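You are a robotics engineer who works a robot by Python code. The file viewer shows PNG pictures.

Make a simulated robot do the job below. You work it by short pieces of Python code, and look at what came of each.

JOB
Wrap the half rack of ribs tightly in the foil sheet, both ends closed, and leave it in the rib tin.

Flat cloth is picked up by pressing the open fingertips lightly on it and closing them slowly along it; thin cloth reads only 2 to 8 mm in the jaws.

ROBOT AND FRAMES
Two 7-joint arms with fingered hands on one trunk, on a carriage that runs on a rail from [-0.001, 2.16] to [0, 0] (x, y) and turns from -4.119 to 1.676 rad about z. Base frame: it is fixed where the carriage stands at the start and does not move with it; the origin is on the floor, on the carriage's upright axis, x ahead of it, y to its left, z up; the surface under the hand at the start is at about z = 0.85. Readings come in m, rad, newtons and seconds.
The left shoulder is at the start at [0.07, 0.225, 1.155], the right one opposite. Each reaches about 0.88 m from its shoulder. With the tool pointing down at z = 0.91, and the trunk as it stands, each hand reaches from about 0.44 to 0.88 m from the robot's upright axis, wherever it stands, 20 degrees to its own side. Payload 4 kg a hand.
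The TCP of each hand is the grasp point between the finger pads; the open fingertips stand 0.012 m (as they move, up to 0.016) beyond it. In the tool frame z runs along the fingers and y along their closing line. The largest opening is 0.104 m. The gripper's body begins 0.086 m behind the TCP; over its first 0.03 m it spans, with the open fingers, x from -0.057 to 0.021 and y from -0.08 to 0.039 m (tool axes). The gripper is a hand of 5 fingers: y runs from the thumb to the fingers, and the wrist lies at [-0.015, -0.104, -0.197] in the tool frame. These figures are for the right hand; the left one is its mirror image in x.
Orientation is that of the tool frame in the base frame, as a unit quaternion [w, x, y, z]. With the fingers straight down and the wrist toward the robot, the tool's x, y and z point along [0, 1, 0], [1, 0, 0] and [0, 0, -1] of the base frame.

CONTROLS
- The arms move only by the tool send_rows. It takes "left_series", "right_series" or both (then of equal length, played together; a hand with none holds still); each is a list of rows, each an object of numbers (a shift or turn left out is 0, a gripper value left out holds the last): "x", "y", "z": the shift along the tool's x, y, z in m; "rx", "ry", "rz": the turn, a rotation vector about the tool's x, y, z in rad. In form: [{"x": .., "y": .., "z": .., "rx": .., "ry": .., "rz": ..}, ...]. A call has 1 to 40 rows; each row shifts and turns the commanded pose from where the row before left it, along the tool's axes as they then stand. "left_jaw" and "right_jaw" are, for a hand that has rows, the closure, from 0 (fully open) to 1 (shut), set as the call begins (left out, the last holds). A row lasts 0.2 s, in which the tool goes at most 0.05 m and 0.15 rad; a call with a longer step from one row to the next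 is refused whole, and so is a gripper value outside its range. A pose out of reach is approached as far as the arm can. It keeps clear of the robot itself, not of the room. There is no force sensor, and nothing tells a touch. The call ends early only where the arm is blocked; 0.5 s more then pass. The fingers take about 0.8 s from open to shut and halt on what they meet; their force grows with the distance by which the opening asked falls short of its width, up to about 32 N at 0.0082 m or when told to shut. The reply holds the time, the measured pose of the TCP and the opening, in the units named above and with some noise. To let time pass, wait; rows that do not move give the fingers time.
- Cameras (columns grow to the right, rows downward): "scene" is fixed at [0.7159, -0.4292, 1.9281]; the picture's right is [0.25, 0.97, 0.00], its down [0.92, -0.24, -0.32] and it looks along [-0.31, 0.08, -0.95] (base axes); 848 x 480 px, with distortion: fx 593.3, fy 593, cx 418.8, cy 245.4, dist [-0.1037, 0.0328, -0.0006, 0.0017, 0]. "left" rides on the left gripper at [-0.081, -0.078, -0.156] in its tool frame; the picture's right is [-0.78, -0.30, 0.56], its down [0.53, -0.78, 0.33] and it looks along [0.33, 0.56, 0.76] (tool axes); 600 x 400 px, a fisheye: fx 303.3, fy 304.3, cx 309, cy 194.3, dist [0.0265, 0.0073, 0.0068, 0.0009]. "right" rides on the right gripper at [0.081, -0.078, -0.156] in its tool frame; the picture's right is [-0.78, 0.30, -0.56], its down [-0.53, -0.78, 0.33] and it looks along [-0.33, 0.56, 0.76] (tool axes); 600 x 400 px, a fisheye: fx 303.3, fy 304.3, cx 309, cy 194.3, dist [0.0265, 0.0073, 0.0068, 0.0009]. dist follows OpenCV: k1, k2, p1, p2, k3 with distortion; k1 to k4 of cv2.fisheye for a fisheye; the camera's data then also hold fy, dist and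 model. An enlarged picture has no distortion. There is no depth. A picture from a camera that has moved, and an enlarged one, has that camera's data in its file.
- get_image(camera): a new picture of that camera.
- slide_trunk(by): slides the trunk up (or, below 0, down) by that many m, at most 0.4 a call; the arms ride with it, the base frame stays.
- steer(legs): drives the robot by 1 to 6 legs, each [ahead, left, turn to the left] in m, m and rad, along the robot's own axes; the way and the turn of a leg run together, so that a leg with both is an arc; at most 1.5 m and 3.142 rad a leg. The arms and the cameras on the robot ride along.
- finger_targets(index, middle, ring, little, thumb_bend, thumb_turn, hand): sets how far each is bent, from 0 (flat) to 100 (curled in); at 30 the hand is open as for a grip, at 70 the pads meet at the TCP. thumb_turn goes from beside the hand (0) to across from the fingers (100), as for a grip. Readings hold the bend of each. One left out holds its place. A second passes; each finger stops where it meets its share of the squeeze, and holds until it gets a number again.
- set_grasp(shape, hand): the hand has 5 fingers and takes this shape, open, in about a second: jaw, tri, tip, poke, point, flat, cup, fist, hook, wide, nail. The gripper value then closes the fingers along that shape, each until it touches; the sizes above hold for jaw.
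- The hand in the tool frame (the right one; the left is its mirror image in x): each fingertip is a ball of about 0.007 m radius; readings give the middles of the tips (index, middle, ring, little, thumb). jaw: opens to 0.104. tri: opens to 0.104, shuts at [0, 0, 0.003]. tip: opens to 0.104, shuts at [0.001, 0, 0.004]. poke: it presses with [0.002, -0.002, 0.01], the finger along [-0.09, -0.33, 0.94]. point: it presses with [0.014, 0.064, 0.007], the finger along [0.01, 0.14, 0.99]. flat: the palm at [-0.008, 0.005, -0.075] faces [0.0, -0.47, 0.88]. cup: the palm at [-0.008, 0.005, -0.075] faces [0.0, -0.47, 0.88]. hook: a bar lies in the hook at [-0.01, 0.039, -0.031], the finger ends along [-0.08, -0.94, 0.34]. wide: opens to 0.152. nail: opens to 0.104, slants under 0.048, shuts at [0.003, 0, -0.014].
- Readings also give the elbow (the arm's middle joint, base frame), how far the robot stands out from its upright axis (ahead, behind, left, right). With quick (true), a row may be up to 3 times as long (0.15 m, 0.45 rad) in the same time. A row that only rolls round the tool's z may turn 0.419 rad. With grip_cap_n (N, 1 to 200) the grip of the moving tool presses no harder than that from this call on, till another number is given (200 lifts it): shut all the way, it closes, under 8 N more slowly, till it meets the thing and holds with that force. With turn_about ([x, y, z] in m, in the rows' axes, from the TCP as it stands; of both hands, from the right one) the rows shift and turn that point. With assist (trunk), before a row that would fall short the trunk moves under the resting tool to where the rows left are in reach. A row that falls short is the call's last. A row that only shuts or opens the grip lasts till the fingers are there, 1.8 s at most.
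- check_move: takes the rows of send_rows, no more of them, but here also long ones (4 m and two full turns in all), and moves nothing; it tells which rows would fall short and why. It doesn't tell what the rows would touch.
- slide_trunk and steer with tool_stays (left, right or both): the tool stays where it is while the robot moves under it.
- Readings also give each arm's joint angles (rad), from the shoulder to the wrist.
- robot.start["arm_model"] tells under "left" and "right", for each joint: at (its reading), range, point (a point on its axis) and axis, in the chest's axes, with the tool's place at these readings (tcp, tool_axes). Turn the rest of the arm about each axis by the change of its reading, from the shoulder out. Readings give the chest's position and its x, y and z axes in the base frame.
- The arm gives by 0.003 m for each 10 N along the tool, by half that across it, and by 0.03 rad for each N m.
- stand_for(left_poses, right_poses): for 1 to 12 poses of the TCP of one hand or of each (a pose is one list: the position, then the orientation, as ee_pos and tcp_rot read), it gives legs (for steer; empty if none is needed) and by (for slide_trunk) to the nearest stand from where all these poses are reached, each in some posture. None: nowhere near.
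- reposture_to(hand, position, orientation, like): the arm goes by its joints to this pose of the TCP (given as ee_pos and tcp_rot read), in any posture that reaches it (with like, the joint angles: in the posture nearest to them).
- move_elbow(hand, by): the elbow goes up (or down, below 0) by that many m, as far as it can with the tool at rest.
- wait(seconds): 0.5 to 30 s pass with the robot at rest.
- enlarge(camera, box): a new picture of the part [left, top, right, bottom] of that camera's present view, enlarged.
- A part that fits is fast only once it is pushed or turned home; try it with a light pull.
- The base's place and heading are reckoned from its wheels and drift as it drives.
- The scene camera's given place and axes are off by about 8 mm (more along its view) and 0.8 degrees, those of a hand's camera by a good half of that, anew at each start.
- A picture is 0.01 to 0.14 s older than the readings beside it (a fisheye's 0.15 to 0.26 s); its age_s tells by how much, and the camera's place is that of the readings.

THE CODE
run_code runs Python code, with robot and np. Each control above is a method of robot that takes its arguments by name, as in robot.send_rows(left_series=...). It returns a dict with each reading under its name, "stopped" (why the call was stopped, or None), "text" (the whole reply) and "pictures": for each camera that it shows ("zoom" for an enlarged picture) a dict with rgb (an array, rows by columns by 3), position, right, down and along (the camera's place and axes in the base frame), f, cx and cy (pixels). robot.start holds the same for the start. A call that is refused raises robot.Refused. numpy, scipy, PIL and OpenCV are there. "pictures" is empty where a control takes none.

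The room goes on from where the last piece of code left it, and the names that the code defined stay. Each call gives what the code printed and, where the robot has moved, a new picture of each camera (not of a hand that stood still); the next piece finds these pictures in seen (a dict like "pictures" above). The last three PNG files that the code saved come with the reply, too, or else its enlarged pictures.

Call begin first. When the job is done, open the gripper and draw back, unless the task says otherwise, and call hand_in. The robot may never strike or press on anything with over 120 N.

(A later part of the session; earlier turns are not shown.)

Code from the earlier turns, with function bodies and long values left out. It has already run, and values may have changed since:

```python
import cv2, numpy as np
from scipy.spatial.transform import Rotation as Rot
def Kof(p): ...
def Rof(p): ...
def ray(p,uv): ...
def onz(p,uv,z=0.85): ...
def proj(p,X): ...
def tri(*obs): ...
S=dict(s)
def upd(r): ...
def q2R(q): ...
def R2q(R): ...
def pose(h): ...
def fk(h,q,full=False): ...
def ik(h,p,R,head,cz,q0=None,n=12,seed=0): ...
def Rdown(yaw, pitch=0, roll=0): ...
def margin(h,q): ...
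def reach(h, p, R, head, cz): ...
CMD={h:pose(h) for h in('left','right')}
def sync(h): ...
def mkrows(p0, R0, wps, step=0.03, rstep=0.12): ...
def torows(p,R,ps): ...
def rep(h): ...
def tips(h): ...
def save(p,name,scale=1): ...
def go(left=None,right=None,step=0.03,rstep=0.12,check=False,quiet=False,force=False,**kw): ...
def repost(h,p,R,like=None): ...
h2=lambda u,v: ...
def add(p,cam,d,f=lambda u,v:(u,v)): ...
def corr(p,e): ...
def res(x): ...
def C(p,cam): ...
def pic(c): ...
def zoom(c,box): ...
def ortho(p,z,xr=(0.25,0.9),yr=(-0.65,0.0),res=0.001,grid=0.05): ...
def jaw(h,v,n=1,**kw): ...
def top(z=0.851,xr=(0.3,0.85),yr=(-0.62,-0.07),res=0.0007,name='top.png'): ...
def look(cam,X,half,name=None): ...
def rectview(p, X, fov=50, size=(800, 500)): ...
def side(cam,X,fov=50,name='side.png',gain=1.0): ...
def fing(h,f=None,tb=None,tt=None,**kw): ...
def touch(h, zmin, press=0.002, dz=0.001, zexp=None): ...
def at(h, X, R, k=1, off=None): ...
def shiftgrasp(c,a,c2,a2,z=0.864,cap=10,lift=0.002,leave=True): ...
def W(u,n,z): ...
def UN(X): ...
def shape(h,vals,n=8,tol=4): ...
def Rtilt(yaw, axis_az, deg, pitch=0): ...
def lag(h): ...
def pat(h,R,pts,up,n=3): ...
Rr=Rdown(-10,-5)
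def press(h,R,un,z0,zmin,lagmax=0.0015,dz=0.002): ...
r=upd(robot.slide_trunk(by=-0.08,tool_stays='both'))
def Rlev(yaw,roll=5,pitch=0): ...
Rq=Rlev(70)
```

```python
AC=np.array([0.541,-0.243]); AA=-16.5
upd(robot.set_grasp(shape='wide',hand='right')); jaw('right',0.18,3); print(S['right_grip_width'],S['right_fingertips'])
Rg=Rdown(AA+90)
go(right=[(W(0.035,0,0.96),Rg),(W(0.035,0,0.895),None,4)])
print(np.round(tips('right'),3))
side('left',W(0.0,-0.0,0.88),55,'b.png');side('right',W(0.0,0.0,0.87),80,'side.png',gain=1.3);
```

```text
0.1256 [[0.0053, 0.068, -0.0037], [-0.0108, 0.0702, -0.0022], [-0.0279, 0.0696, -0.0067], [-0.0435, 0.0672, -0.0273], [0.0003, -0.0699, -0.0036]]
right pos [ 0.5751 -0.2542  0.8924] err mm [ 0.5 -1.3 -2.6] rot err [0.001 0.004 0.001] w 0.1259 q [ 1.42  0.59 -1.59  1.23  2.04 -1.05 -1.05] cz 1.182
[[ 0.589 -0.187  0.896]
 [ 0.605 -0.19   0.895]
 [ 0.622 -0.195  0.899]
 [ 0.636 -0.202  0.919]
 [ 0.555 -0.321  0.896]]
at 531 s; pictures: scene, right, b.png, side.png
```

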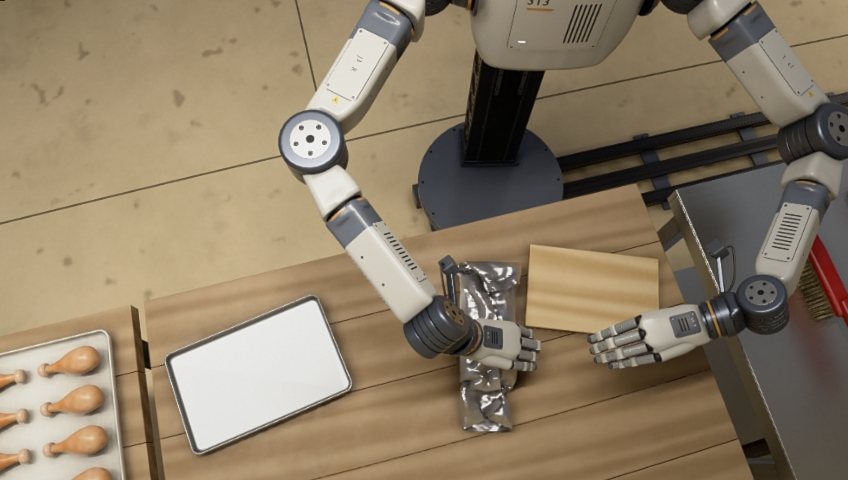

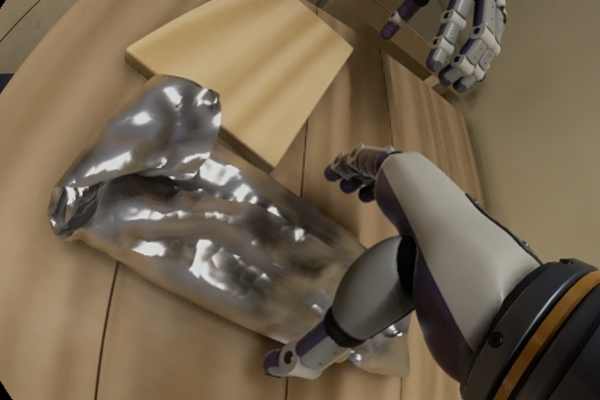

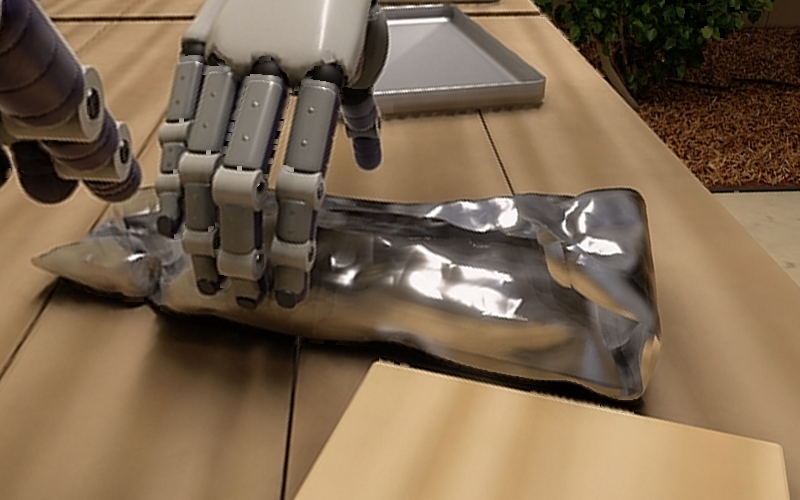

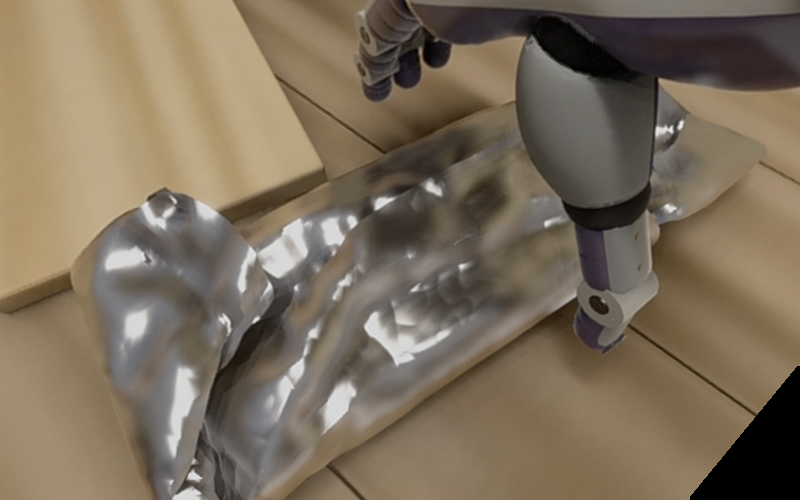

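```python
go(right=[(W(0.035,0,0.866),None,4)])
jaw('right',1.0,4,grip_cap_n=12); print(S['right_grip_width'],np.round([UN(t) for t in tips('right')],3))
AC=np.array([0.535,-0.275]); a=W(0.035,0,0.867)
AC=np.array([0.485,-0.325]); AA=-12
go(right=[(a,None,3),(W(0.035,0,0.867),Rdown(AA+90),7)]); print(S['right_grip_width'],np.round([UN(t) for t in tips('right')],3))
jaw('right',0.15,4,grip_cap_n=200)
go(right=[(W(0.035,0,0.95),None,4),(W(0.03,-0.14,0.99),Rdown(40))],left=[((0.59,-0.12,0.95),Rdown(-88,25))])
side('left',W(0.0,-0.0,0.88),55,'b.png');top(0.875,xr=(0.22,0.77));side('right',W(0.0,0.0,0.87),70,'side.png',gain=1.3);
```

```text
right pos [ 0.574  -0.2538  0.8679] err mm [-0.6 -0.9  1.9] rot err [ 0.001  0.004 -0.001] w 0.1259 q [ 1.37  0.58 -1.58  1.2   2.03 -1.03 -1.09] cz 1.182
0.0881 [[ 0.028  0.044  0.864]
 [ 0.046  0.043  0.864]
 [ 0.063  0.044  0.868]
 [ 0.078  0.048  0.883]
 [ 0.034 -0.061  0.868]]
right pos [ 0.5209 -0.3321  0.8672] err mm [1.7 0.2 0.2] rot err [-0.    -0.004  0.003] w 0.0888 q [ 1.33  0.79 -1.54  1.31  2.06 -1.12 -1.26] cz 1.1858
0.0888 [[ 0.03   0.045  0.863]
 [ 0.048  0.044  0.863]
 [ 0.064  0.043  0.868]
 [ 0.08   0.04   0.88 ]
 [ 0.036 -0.056  0.865]]
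left pos [ 0.5907 -0.1178  0.9481] err mm [ 0.7  2.2 -1.9] rot err [-0.001 -0.001 -0.004] w 0.0967 q [ 1.23  0.64 -1.38  1.48  2.07 -0.65 -0.9 ] cz 1.1927
right pos [ 0.4874 -0.4669  0.9909] err mm [2.2 1.3 0.9] rot err [-0.004 -0.     0.002] w 0.1302 q [ 1.5   1.17 -1.49  1.52  1.92 -1.06 -0.67] cz 1.1927
at 545 s; pictures: scene, right, left, b.png, top.png, side.png
```

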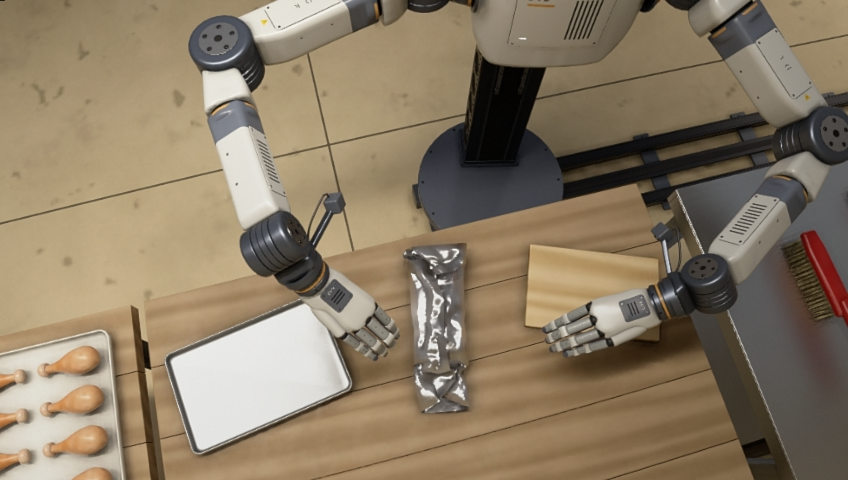

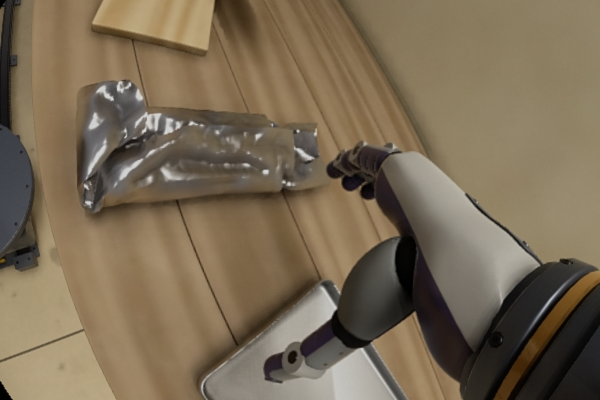

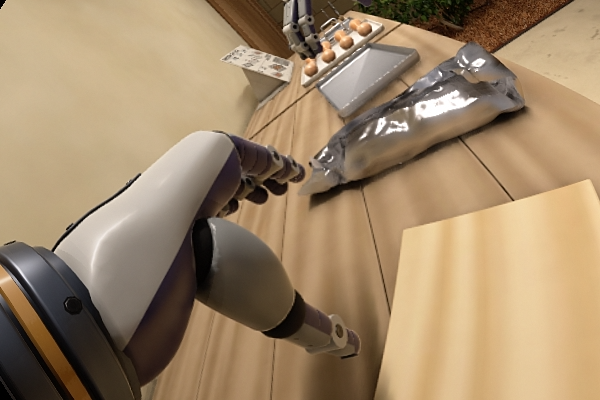

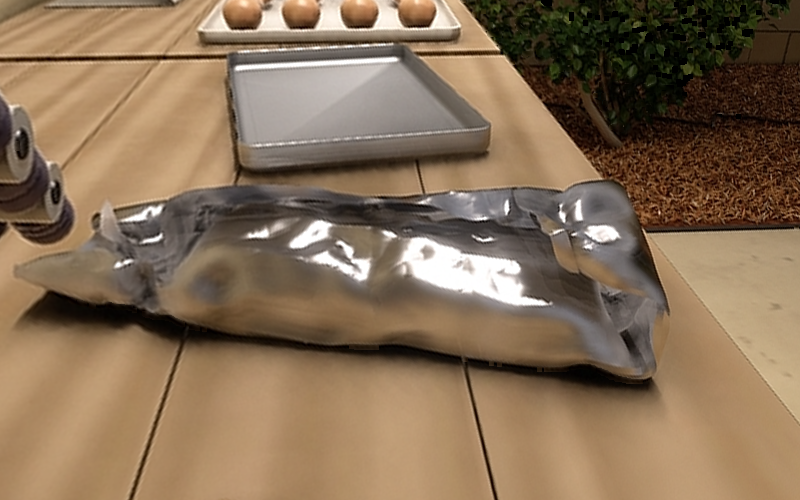

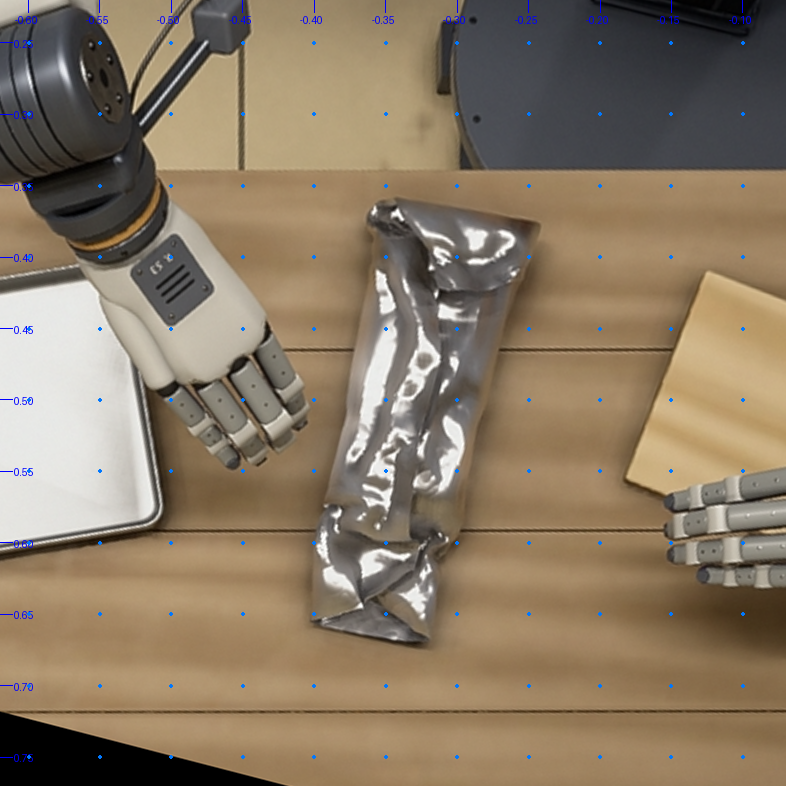

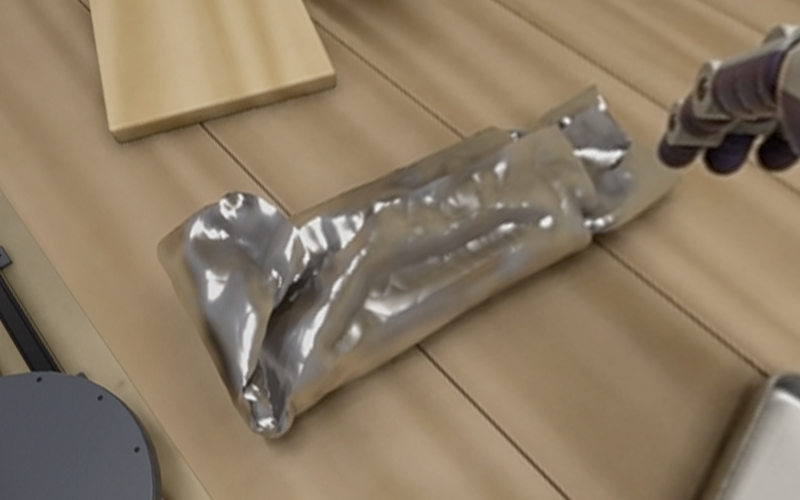

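```python
AC=np.array([0.483,-0.325]); AA=-11
go(left=[((0.62,-0.04,0.95),Rdown(-92,25))])
shape('right',[42,42,42,42,20,0])
Rp=Rlev(AA)
go(right=[at('right',W(0.10,-0.03,0.97),Rp)])
pat('right',Rp,[(0.122,0.0,0.92),(0.122,0.0,0.885),(0.112,0.0,0.861)],(0.118,0,0.90))
pat('right',Rp,[(0.12,-0.027,0.90),(0.118,-0.027,0.88),(0.113,-0.027,0.861)],(0.118,-0.027,0.90))
pat('right',Rp,[(0.12,0.027,0.90),(0.118,0.027,0.88),(0.113,0.027,0.861)],(0.118,0.027,0.94))
go(right=[at('right',W(0.03,-0.12,0.99),Rdown(20))])
side('left',W(0.08,-0.0,0.87),45,'b.png');top(0.87,xr=(0.22,0.77));
```

```text
left pos [ 0.6203 -0.0373  0.9499] err mm [ 0.3  2.7 -0.1] rot err [-0.003 -0.002 -0.002] w 0.0967 q [ 1.17  0.74 -1.25  1.36  2.22 -0.89 -1.17] cz 1.1943
right 3 [42.0, 42.0, 42.0, 41.0, 26.0, 1.0] [[0.0055, 0.0428, 0.0042], [-0.0109, 0.0439, 0.0043], [-0.0282, 0.0441, -0.0001], [-0.0429, 0.0455, -0.014], [0.108, -0.0368, -0.0836]]
right pos [ 0.5363 -0.3553  0.9767] err mm [ 2.  -0.4  1.5] rot err [-0.001 -0.004 -0.002] w 0.1415 q [ 1.56  0.97 -1.61  1.85  1.06 -1.06  1.01] cz 1.1887
pat (0.112, 0.0, 0.861) lag [-0.   0.1  1.1] tips [[0.111, 0.016, 0.864], [0.112, 0.0, 0.862], [0.112, -0.018, 0.865]]
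pat (0.113, -0.027, 0.861) lag [ 0.5 -1.4  1.3] tips [[0.113, -0.012, 0.864], [0.114, -0.028, 0.862], [0.114, -0.046, 0.865]]
pat (0.113, 0.027, 0.861) lag [0.5 0.3 0.8] tips [[0.112, 0.044, 0.863], [0.113, 0.027, 0.862], [0.114, 0.01, 0.865]]
right pos [ 0.444  -0.4541  0.9966] err mm [-0.6 -0.8  2.3] rot err [ 0.    -0.003  0.006] w 0.1412 q [ 1.52  1.34 -1.52  1.85  1.61 -0.94 -0.09] cz 1.1943
at 566 s; pictures: scene, right, left, b.png, top.png
```

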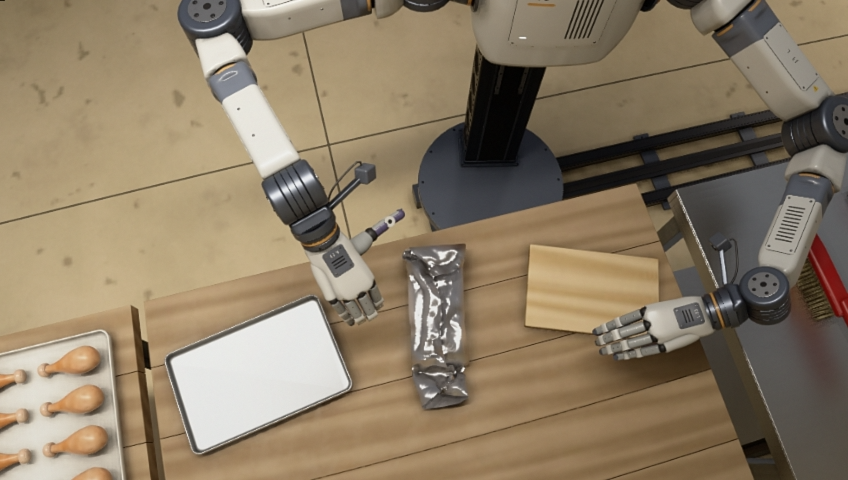

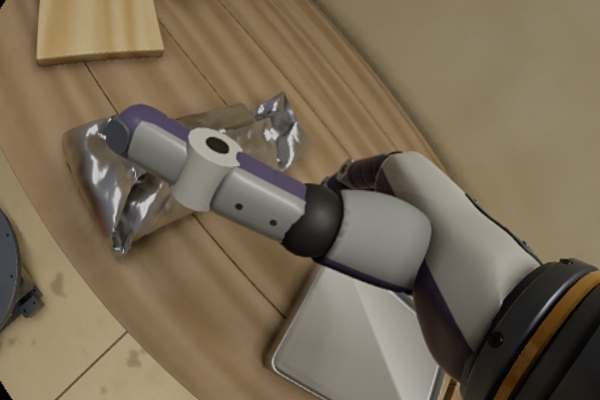

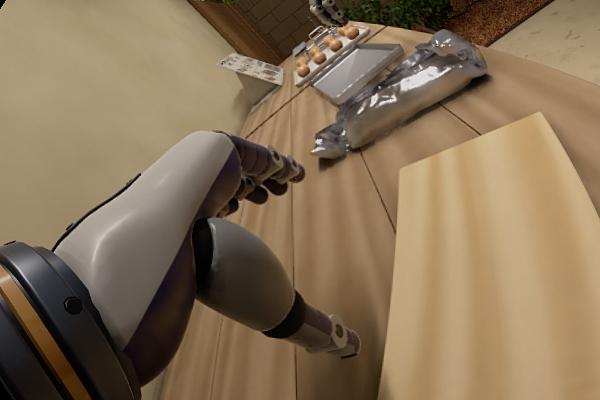

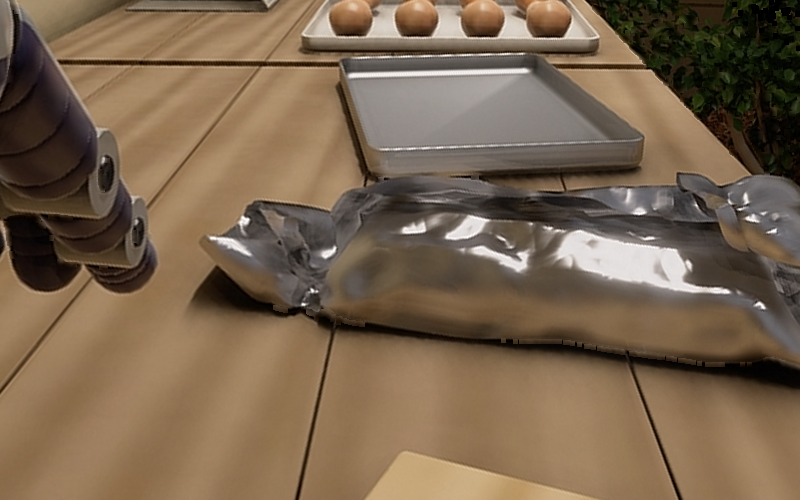

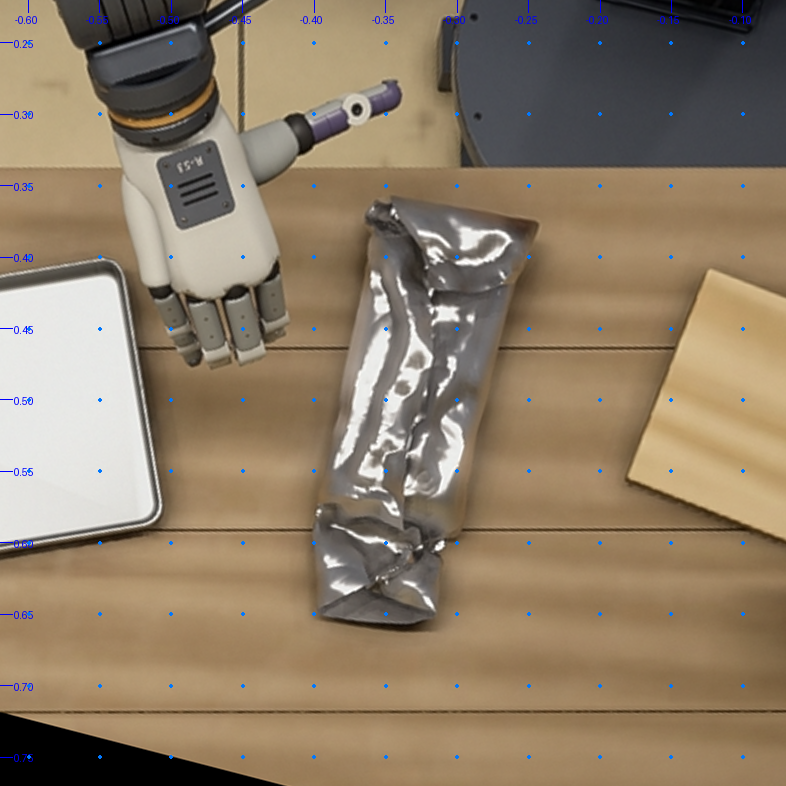

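```python
AA=-12
shape('right',[73,73,73,73,20,0])
Rp=Rlev(AA+4)
go(right=[at('right',W(0.15,0.0,0.97),Rp),at('right',W(0.195,0.003,0.93),Rp),at('right',W(0.195,0.003,0.863),Rp)+(6,)])
print(np.round([UN(t) for t in tips('right')],3))
side('left',W(0.13,-0.0,0.88),40,'b.png');
```

```text
right 8 [73.0, 73.0, 73.0, 56.0, 24.0, 3.0] [[0.0047, -0.0001, 0.0003], [-0.0111, 0.0006, -0.0012], [-0.0276, 0.0, -0.0062], [-0.0414, 0.0225, -0.0094], [0.108, -0.0368, -0.0836]]
right pos [ 0.6758 -0.3513  0.863 ] err mm [0.5 0.2 0.2] rot err [ 0.002 -0.001  0.006] w 0.1225 q [ 1.37  0.56 -1.61  1.12  1.15 -0.78  0.68] cz 1.1859
[[ 0.194  0.019  0.863]
 [ 0.196  0.003  0.863]
 [ 0.197 -0.013  0.865]
 [ 0.22  -0.026  0.869]
 [ 0.15   0.111  0.956]]
at 580 s; pictures: scene, right, b.png
```

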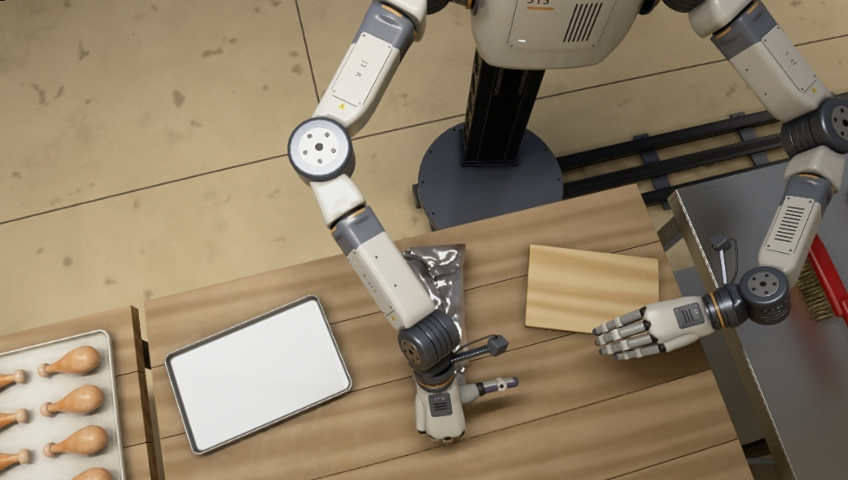

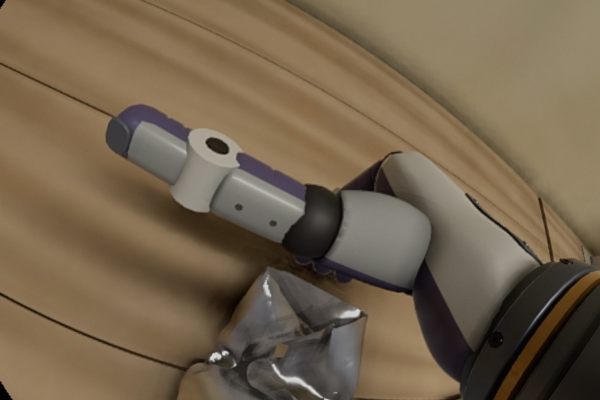

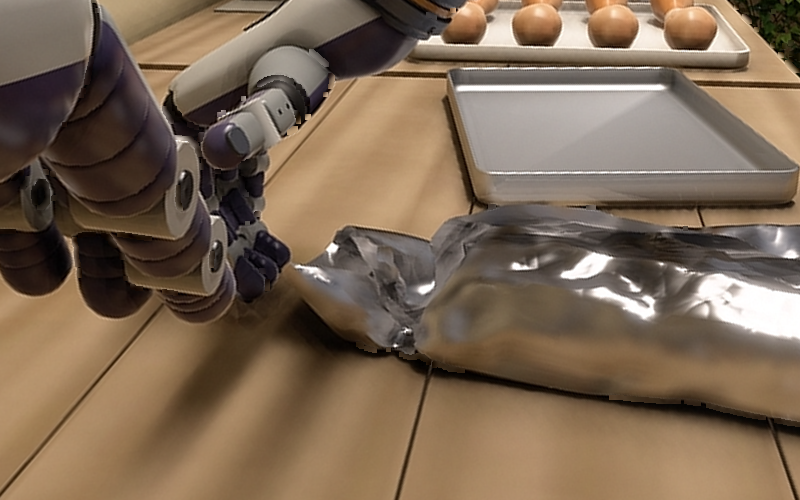

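```python
go(right=[at('right',W(0.165,0.003,0.864),Rp)+(4,),at('right',W(0.152,0.003,0.881),Rp)+(3,),at('right',W(0.134,0.003,0.898),Rp)+(3,)])
side('left',W(0.10,-0.0,0.88),40,'a.png')
go(right=[at('right',W(0.108,0.003,0.909),Rp)+(3,)])
side('left',W(0.08,-0.0,0.88),40,'b.png');
```

```text
right pos [ 0.6161 -0.3406  0.8979] err mm [ 0.4 -1.8  0.1] rot err [ 0.    -0.003  0.004] w 0.1225 q [ 1.4   0.74 -1.59  1.48  1.03 -0.9   0.87] cz 1.1859
right pos [ 0.5896 -0.3353  0.9097] err mm [-0.6 -1.9  0.9] rot err [ 0.    -0.003  0.004] w 0.1225 q [ 1.43  0.8  -1.61  1.61  1.01 -0.93  0.94] cz 1.1867
at 587 s; pictures: scene, right, a.png, b.png
```

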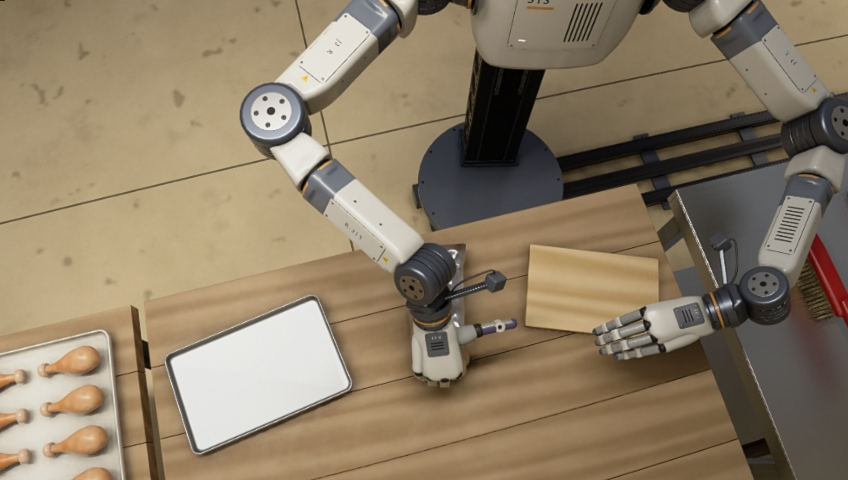

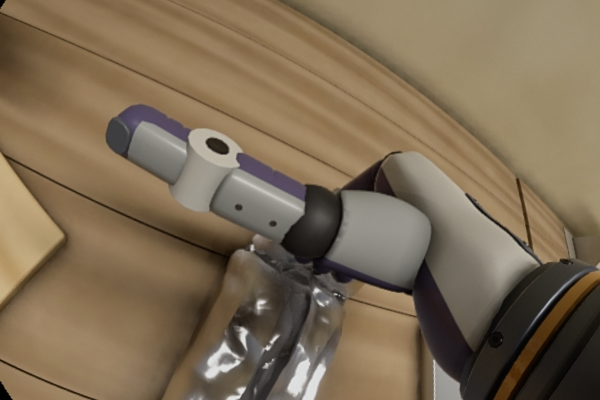

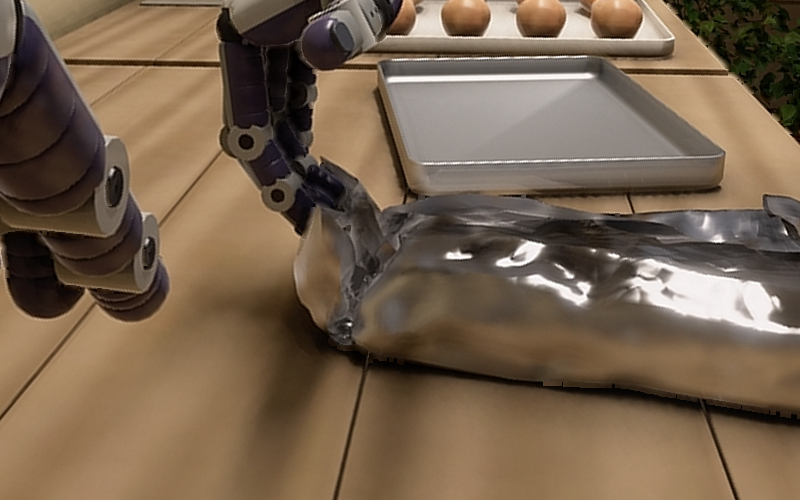

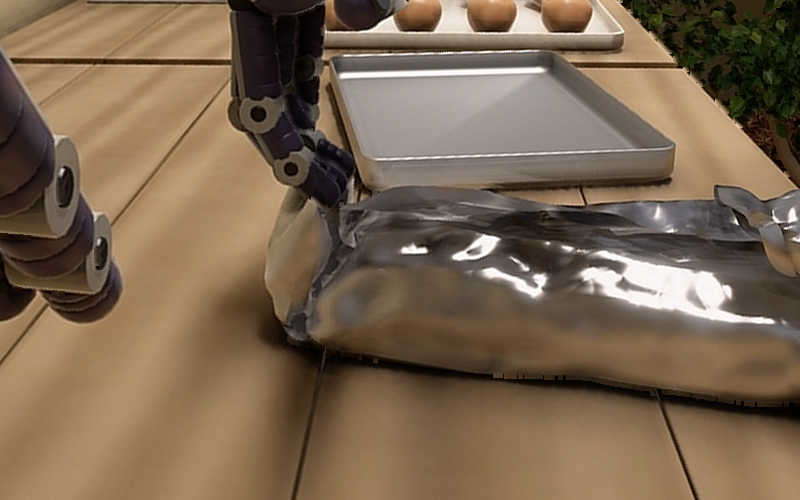

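```python
look('right',W(0.105,0,0.895),90,'a.png')
go(right=[at('right',W(0.112,0.003,0.935),Rp)+(3,),at('right',W(0.16,0.0,0.96),Rp),at('right',W(0.10,-0.15,0.98),Rdown(25))])
side('left',W(0.09,-0.0,0.88),32,'b.png');ps=look('scene',W(0.06,0,0.88),45,'c.png')
```

```text
right pos [ 0.5452 -0.4842  0.9809] err mm [ 0.8 -1.5  2.1] rot err [ 0.002 -0.004  0.008] w 0.1225 q [ 1.48  1.05 -1.45  1.37  1.77 -0.99 -0.42] cz 1.1836
at 593 s; pictures: scene, right, a.png, b.png, c.png
```

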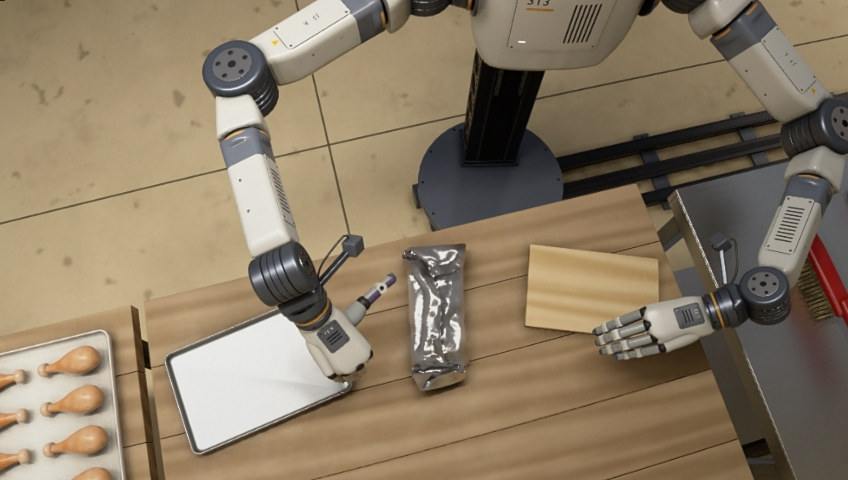

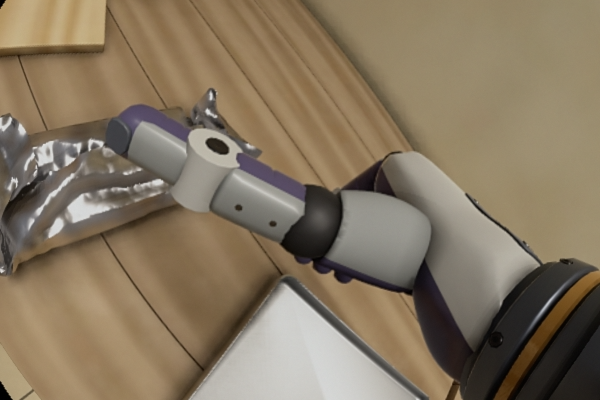

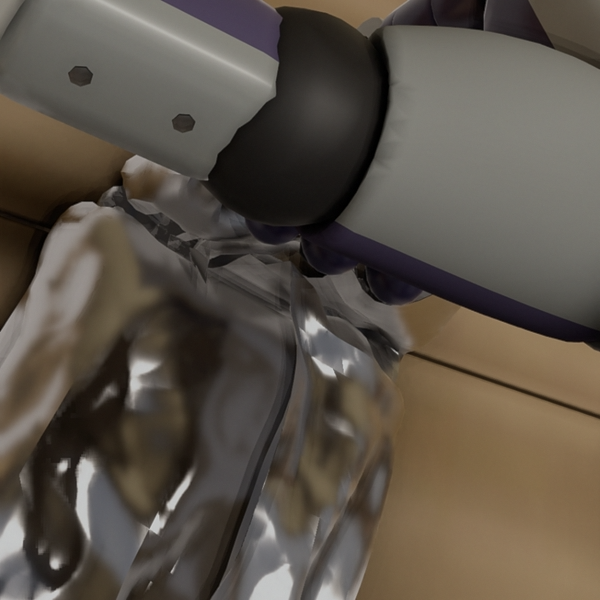

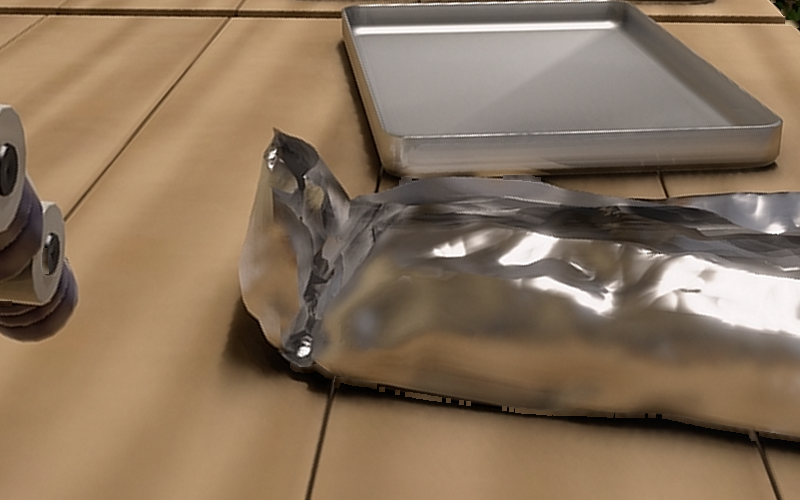

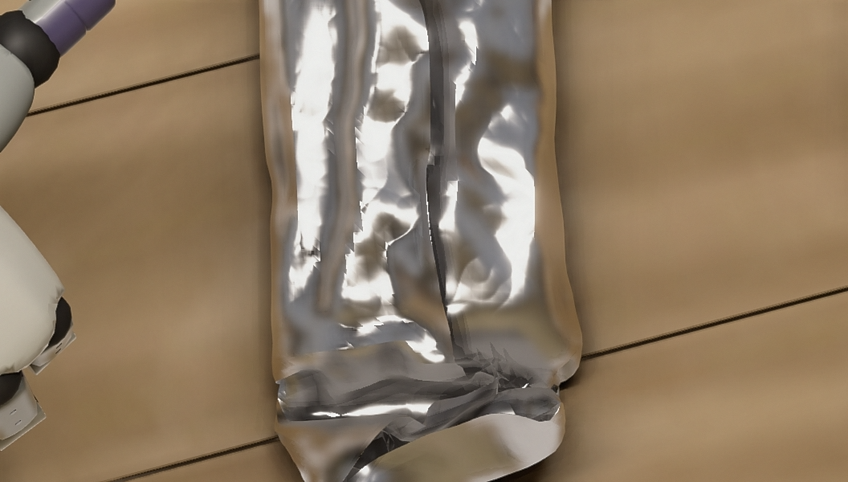

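```python
shape('right',[58,58,58,58,20,0],n=3)
go(right=[at('right',W(0.16,0.0,0.96),Rp),at('right',W(0.158,0.003,0.875),Rp)+(5,),at('right',W(0.113,0.003,0.876),Rp)+(6,)])
side('left',W(0.09,-0.0,0.88),36,'a.png')
go(right=[at('right',W(0.108,0.003,0.889),Rp)+(2,),at('right',W(0.094,0.003,0.898),Rp)+(3,)])
side('left',W(0.07,-0.0,0.88),36,'b.png');
```

```text
right 3 [57.0, 57.0, 57.0, 57.0, 23.0, 4.0] [[0.0061, 0.0239, 0.0035], [-0.0113, 0.0249, 0.0035], [-0.0279, 0.024, -0.0002], [-0.0427, 0.026, -0.0116], [0.108, -0.0368, -0.0836]]
right pos [ 0.5718 -0.3314  0.88  ] err mm [ 0.8 -0.2 -0.5] rot err [-0.004 -0.004  0.003] w 0.1328 q [ 1.39  0.83 -1.65  1.68  0.93 -0.9   1.02] cz 1.1841
right pos [ 0.5507 -0.3269  0.9032] err mm [-1.7  0.4  0.7] rot err [-0.004 -0.004  0.003] w 0.1328 q [ 1.42  0.88 -1.63  1.78  0.94 -0.96  1.04] cz 1.1841
at 605 s; pictures: scene, right, a.png, b.png
```

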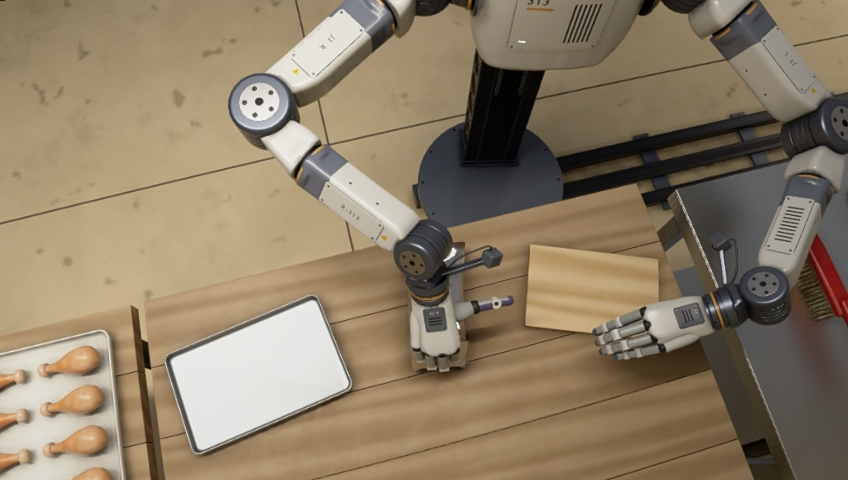

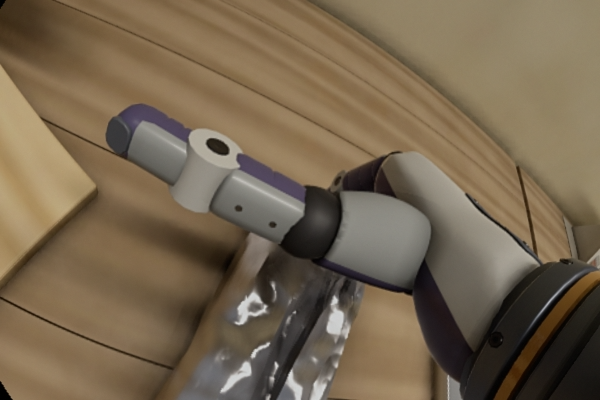

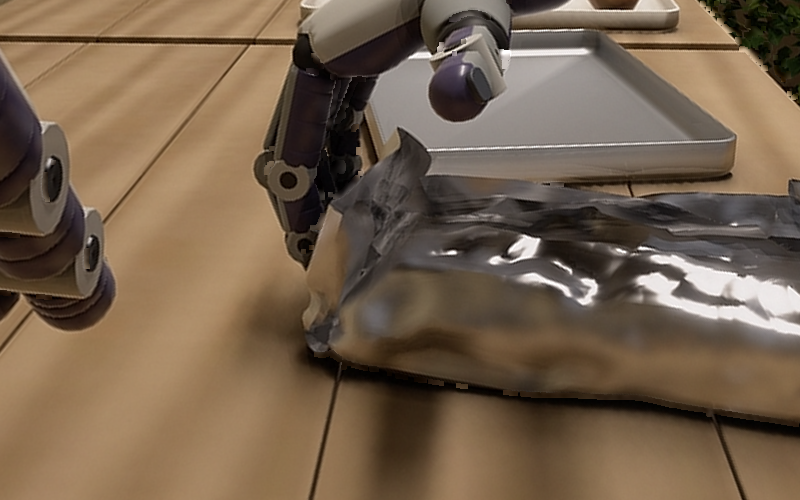

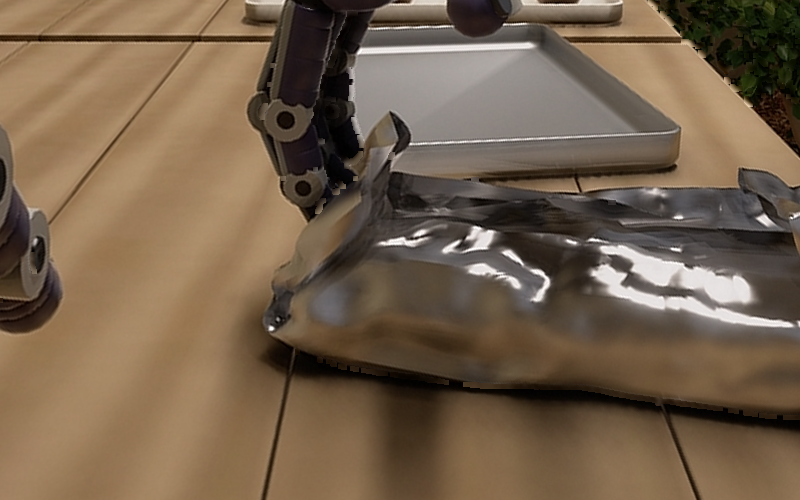

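```python
go(right=[at('right',W(0.072,0.003,0.898),Rp)+(3,)])
press('right',Rp,(0.07,0.003),0.897,0.888)
go(right=[at('right',W(0.075,0.003,0.925),Rp)+(2,)],quiet=True)
for n_ in (-0.025,0.027):
    pat('right',Rp,[(0.10,n_,0.925),(0.09,n_,0.905),(0.074,n_,0.893)],(0.076,n_,0.93))
go(right=[at('right',W(0.07,-0.02,0.96),Rp),at('right',W(0.03,-0.16,0.99),Rdown(35))])
shape('right',[42,42,42,42,15,97],n=4)
side('left',W(0.0,-0.0,0.88),50,'b.png');top(0.875,xr=(0.3,0.7),yr=(-0.55,-0.12),res=0.0005);side('right',W(0.0,0.0,0.87),70,'side.png',gain=1.3);
```

```text
right pos [ 0.5314 -0.3251  0.902 ] err mm [ 0.5 -2.4 -0.5] rot err [-0.004 -0.004  0.003] w 0.1328 q [ 1.41  0.92 -1.62  1.86  0.9  -0.98  1.08] cz 1.1841
press (0.07, 0.003) cmd z 0.889 tip z [0.896 0.894 0.897] lag 3.7 defl 1.3
pat (0.074, -0.025, 0.893) lag [-0.9  0.1  0.6] tips [[0.072, -0.007, 0.895], [0.074, -0.024, 0.893], [0.075, -0.042, 0.896]]
pat (0.074, 0.027, 0.893) lag [ 0.7 -0.2  1.6] tips [[0.073, 0.044, 0.896], [0.076, 0.027, 0.892], [0.077, 0.01, 0.897]]
right pos [ 0.4537 -0.4946  0.9933] err mm [ 1.4 -2.7 -0.5] rot err [ 0.001 -0.003  0.007] w 0.1329 q [ 1.43  1.29 -1.41  1.6   1.9  -1.05 -0.63] cz 1.1951
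right 2 [42.0, 42.0, 42.0, 42.0, 14.0, 90.0] [[0.0059, 0.0431, 0.0045], [-0.011, 0.0426, 0.0045], [-0.0284, 0.0442, 0.0007], [-0.0433, 0.046, -0.0141], [0.0119, -0.0729, -0.0035]]
at 623 s; pictures: scene, right, b.png, top.png, side.png
```

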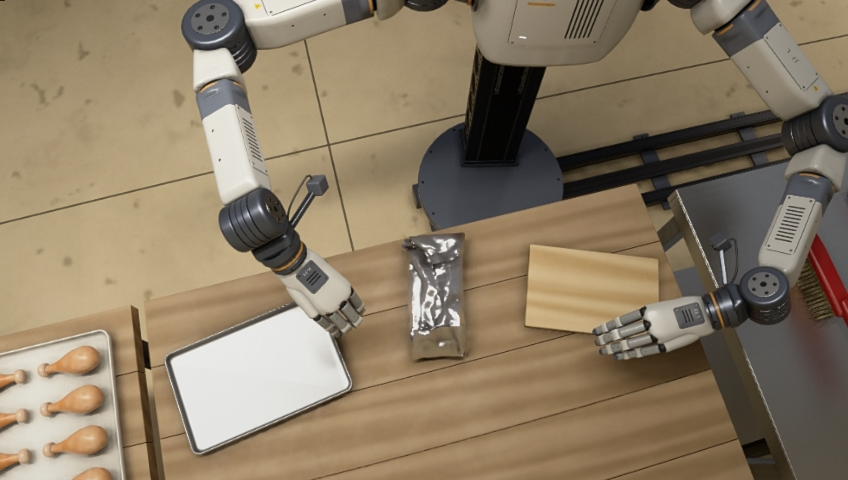

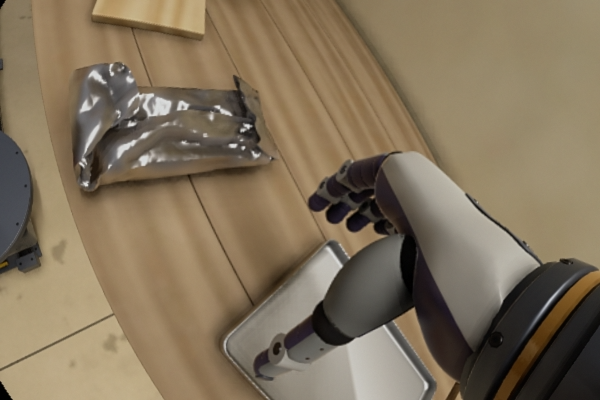

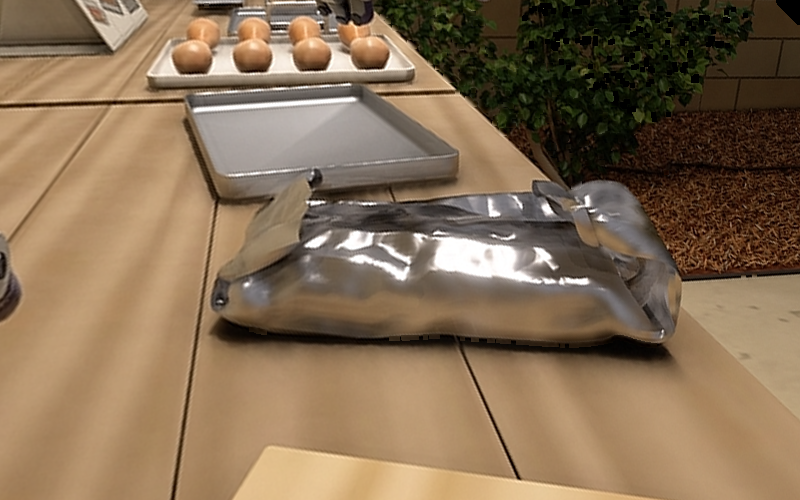

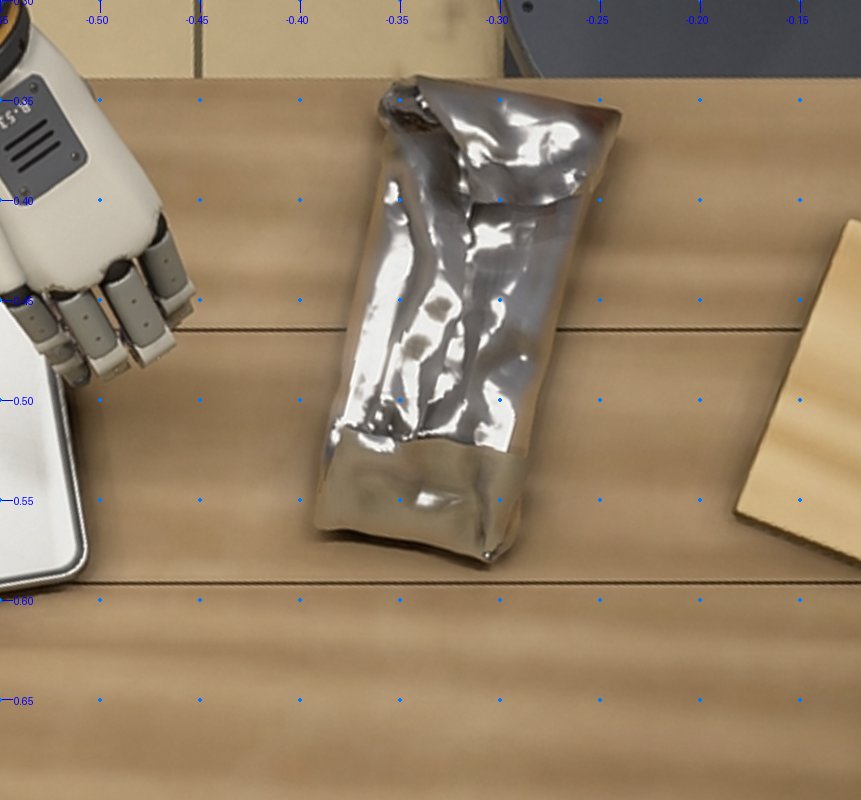

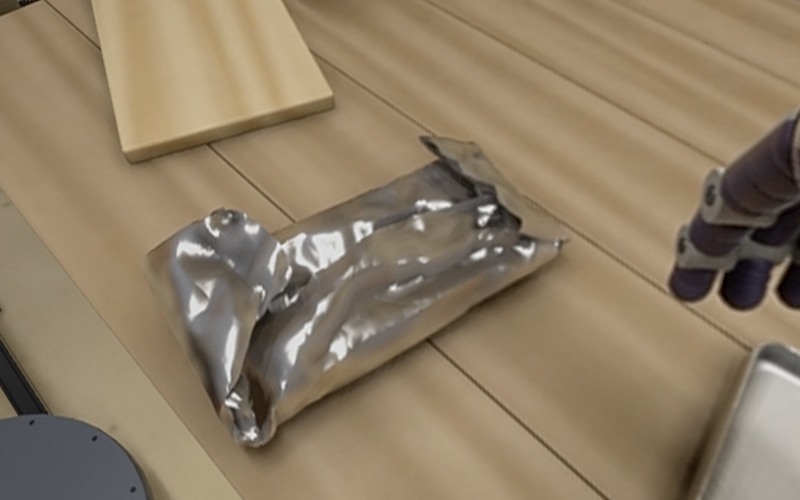

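```python
AC=np.array([0.464,-0.322]); AA=-11.5
upd(robot.set_grasp(shape='wide',hand='right')); jaw('right',0.12,3); print(S['right_grip_width'])
Rg=Rdown(AA+90)
go(right=[(W(-0.025,0.003,0.97),Rg),(W(-0.025,0.003,0.90),None,3),(W(-0.025,0.003,0.867),None,4)])
jaw('right',1.0,4,grip_cap_n=12); print(S['right_grip_width'],np.round([UN(t) for t in tips('right')],3))
AC=np.array([0.515,-0.335])
go(right=[(W(-0.025,0.003,0.868),Rg,6)]); print(S['right_grip_width'],np.round([UN(t) for t in tips('right')],3))
jaw('right',0.12,4,grip_cap_n=200)
go(right=[(W(-0.025,0,0.96),None,4),(W(-0.03,-0.15,0.99),Rdown(35))],left=[((0.64,-0.07,0.95),Rdown(-90,25))])
side('left',W(0.0,-0.0,0.88),50,'b.png');top(0.875,xr=(0.33,0.73),yr=(-0.55,-0.12),res=0.0005);side('right',W(0.0,0.0,0.87),70,'side.png',gain=1.3);
```

```text
0.1335
right pos [ 0.4402 -0.3165  0.8668] err mm [ 0.1 -2.4 -0.2] rot err [-0.002 -0.002  0.   ] w 0.1335 q [ 1.2   0.99 -1.44  1.67  1.92 -1.06 -1.1 ] cz 1.1914
0.0906 [[-0.031  0.049  0.863]
 [-0.013  0.046  0.864]
 [ 0.003  0.044  0.868]
 [ 0.017  0.042  0.88 ]
 [-0.026 -0.057  0.866]]
right pos [ 0.4888 -0.3286  0.8683] err mm [-2.3 -1.5  0.3] rot err [-0.    -0.002 -0.002] w 0.0852 q [ 1.24  0.87 -1.44  1.45  1.98 -1.12 -1.2 ] cz 1.189
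0.0852 [[-0.032  0.045  0.864]
 [-0.016  0.035  0.864]
 [ 0.001  0.033  0.867]
 [ 0.017  0.028  0.881]
 [-0.029 -0.066  0.87 ]]
left pos [ 0.6404 -0.0694  0.9497] err mm [ 0.4  0.6 -0.3] rot err [-0.003  0.    -0.   ] w 0.0967 q [ 1.21  0.64 -1.26  1.27  2.18 -0.87 -1.12] cz 1.1858
right pos [ 0.4533 -0.4777  0.9915] err mm [-2.4 -1.7  1.5] rot err [ 0.  0. -0.] w 0.135 q [ 1.44  1.29 -1.41  1.65  1.86 -1.05 -0.56] cz 1.1858
at 641 s; pictures: scene, right, left, b.png, top.png, side.png
```

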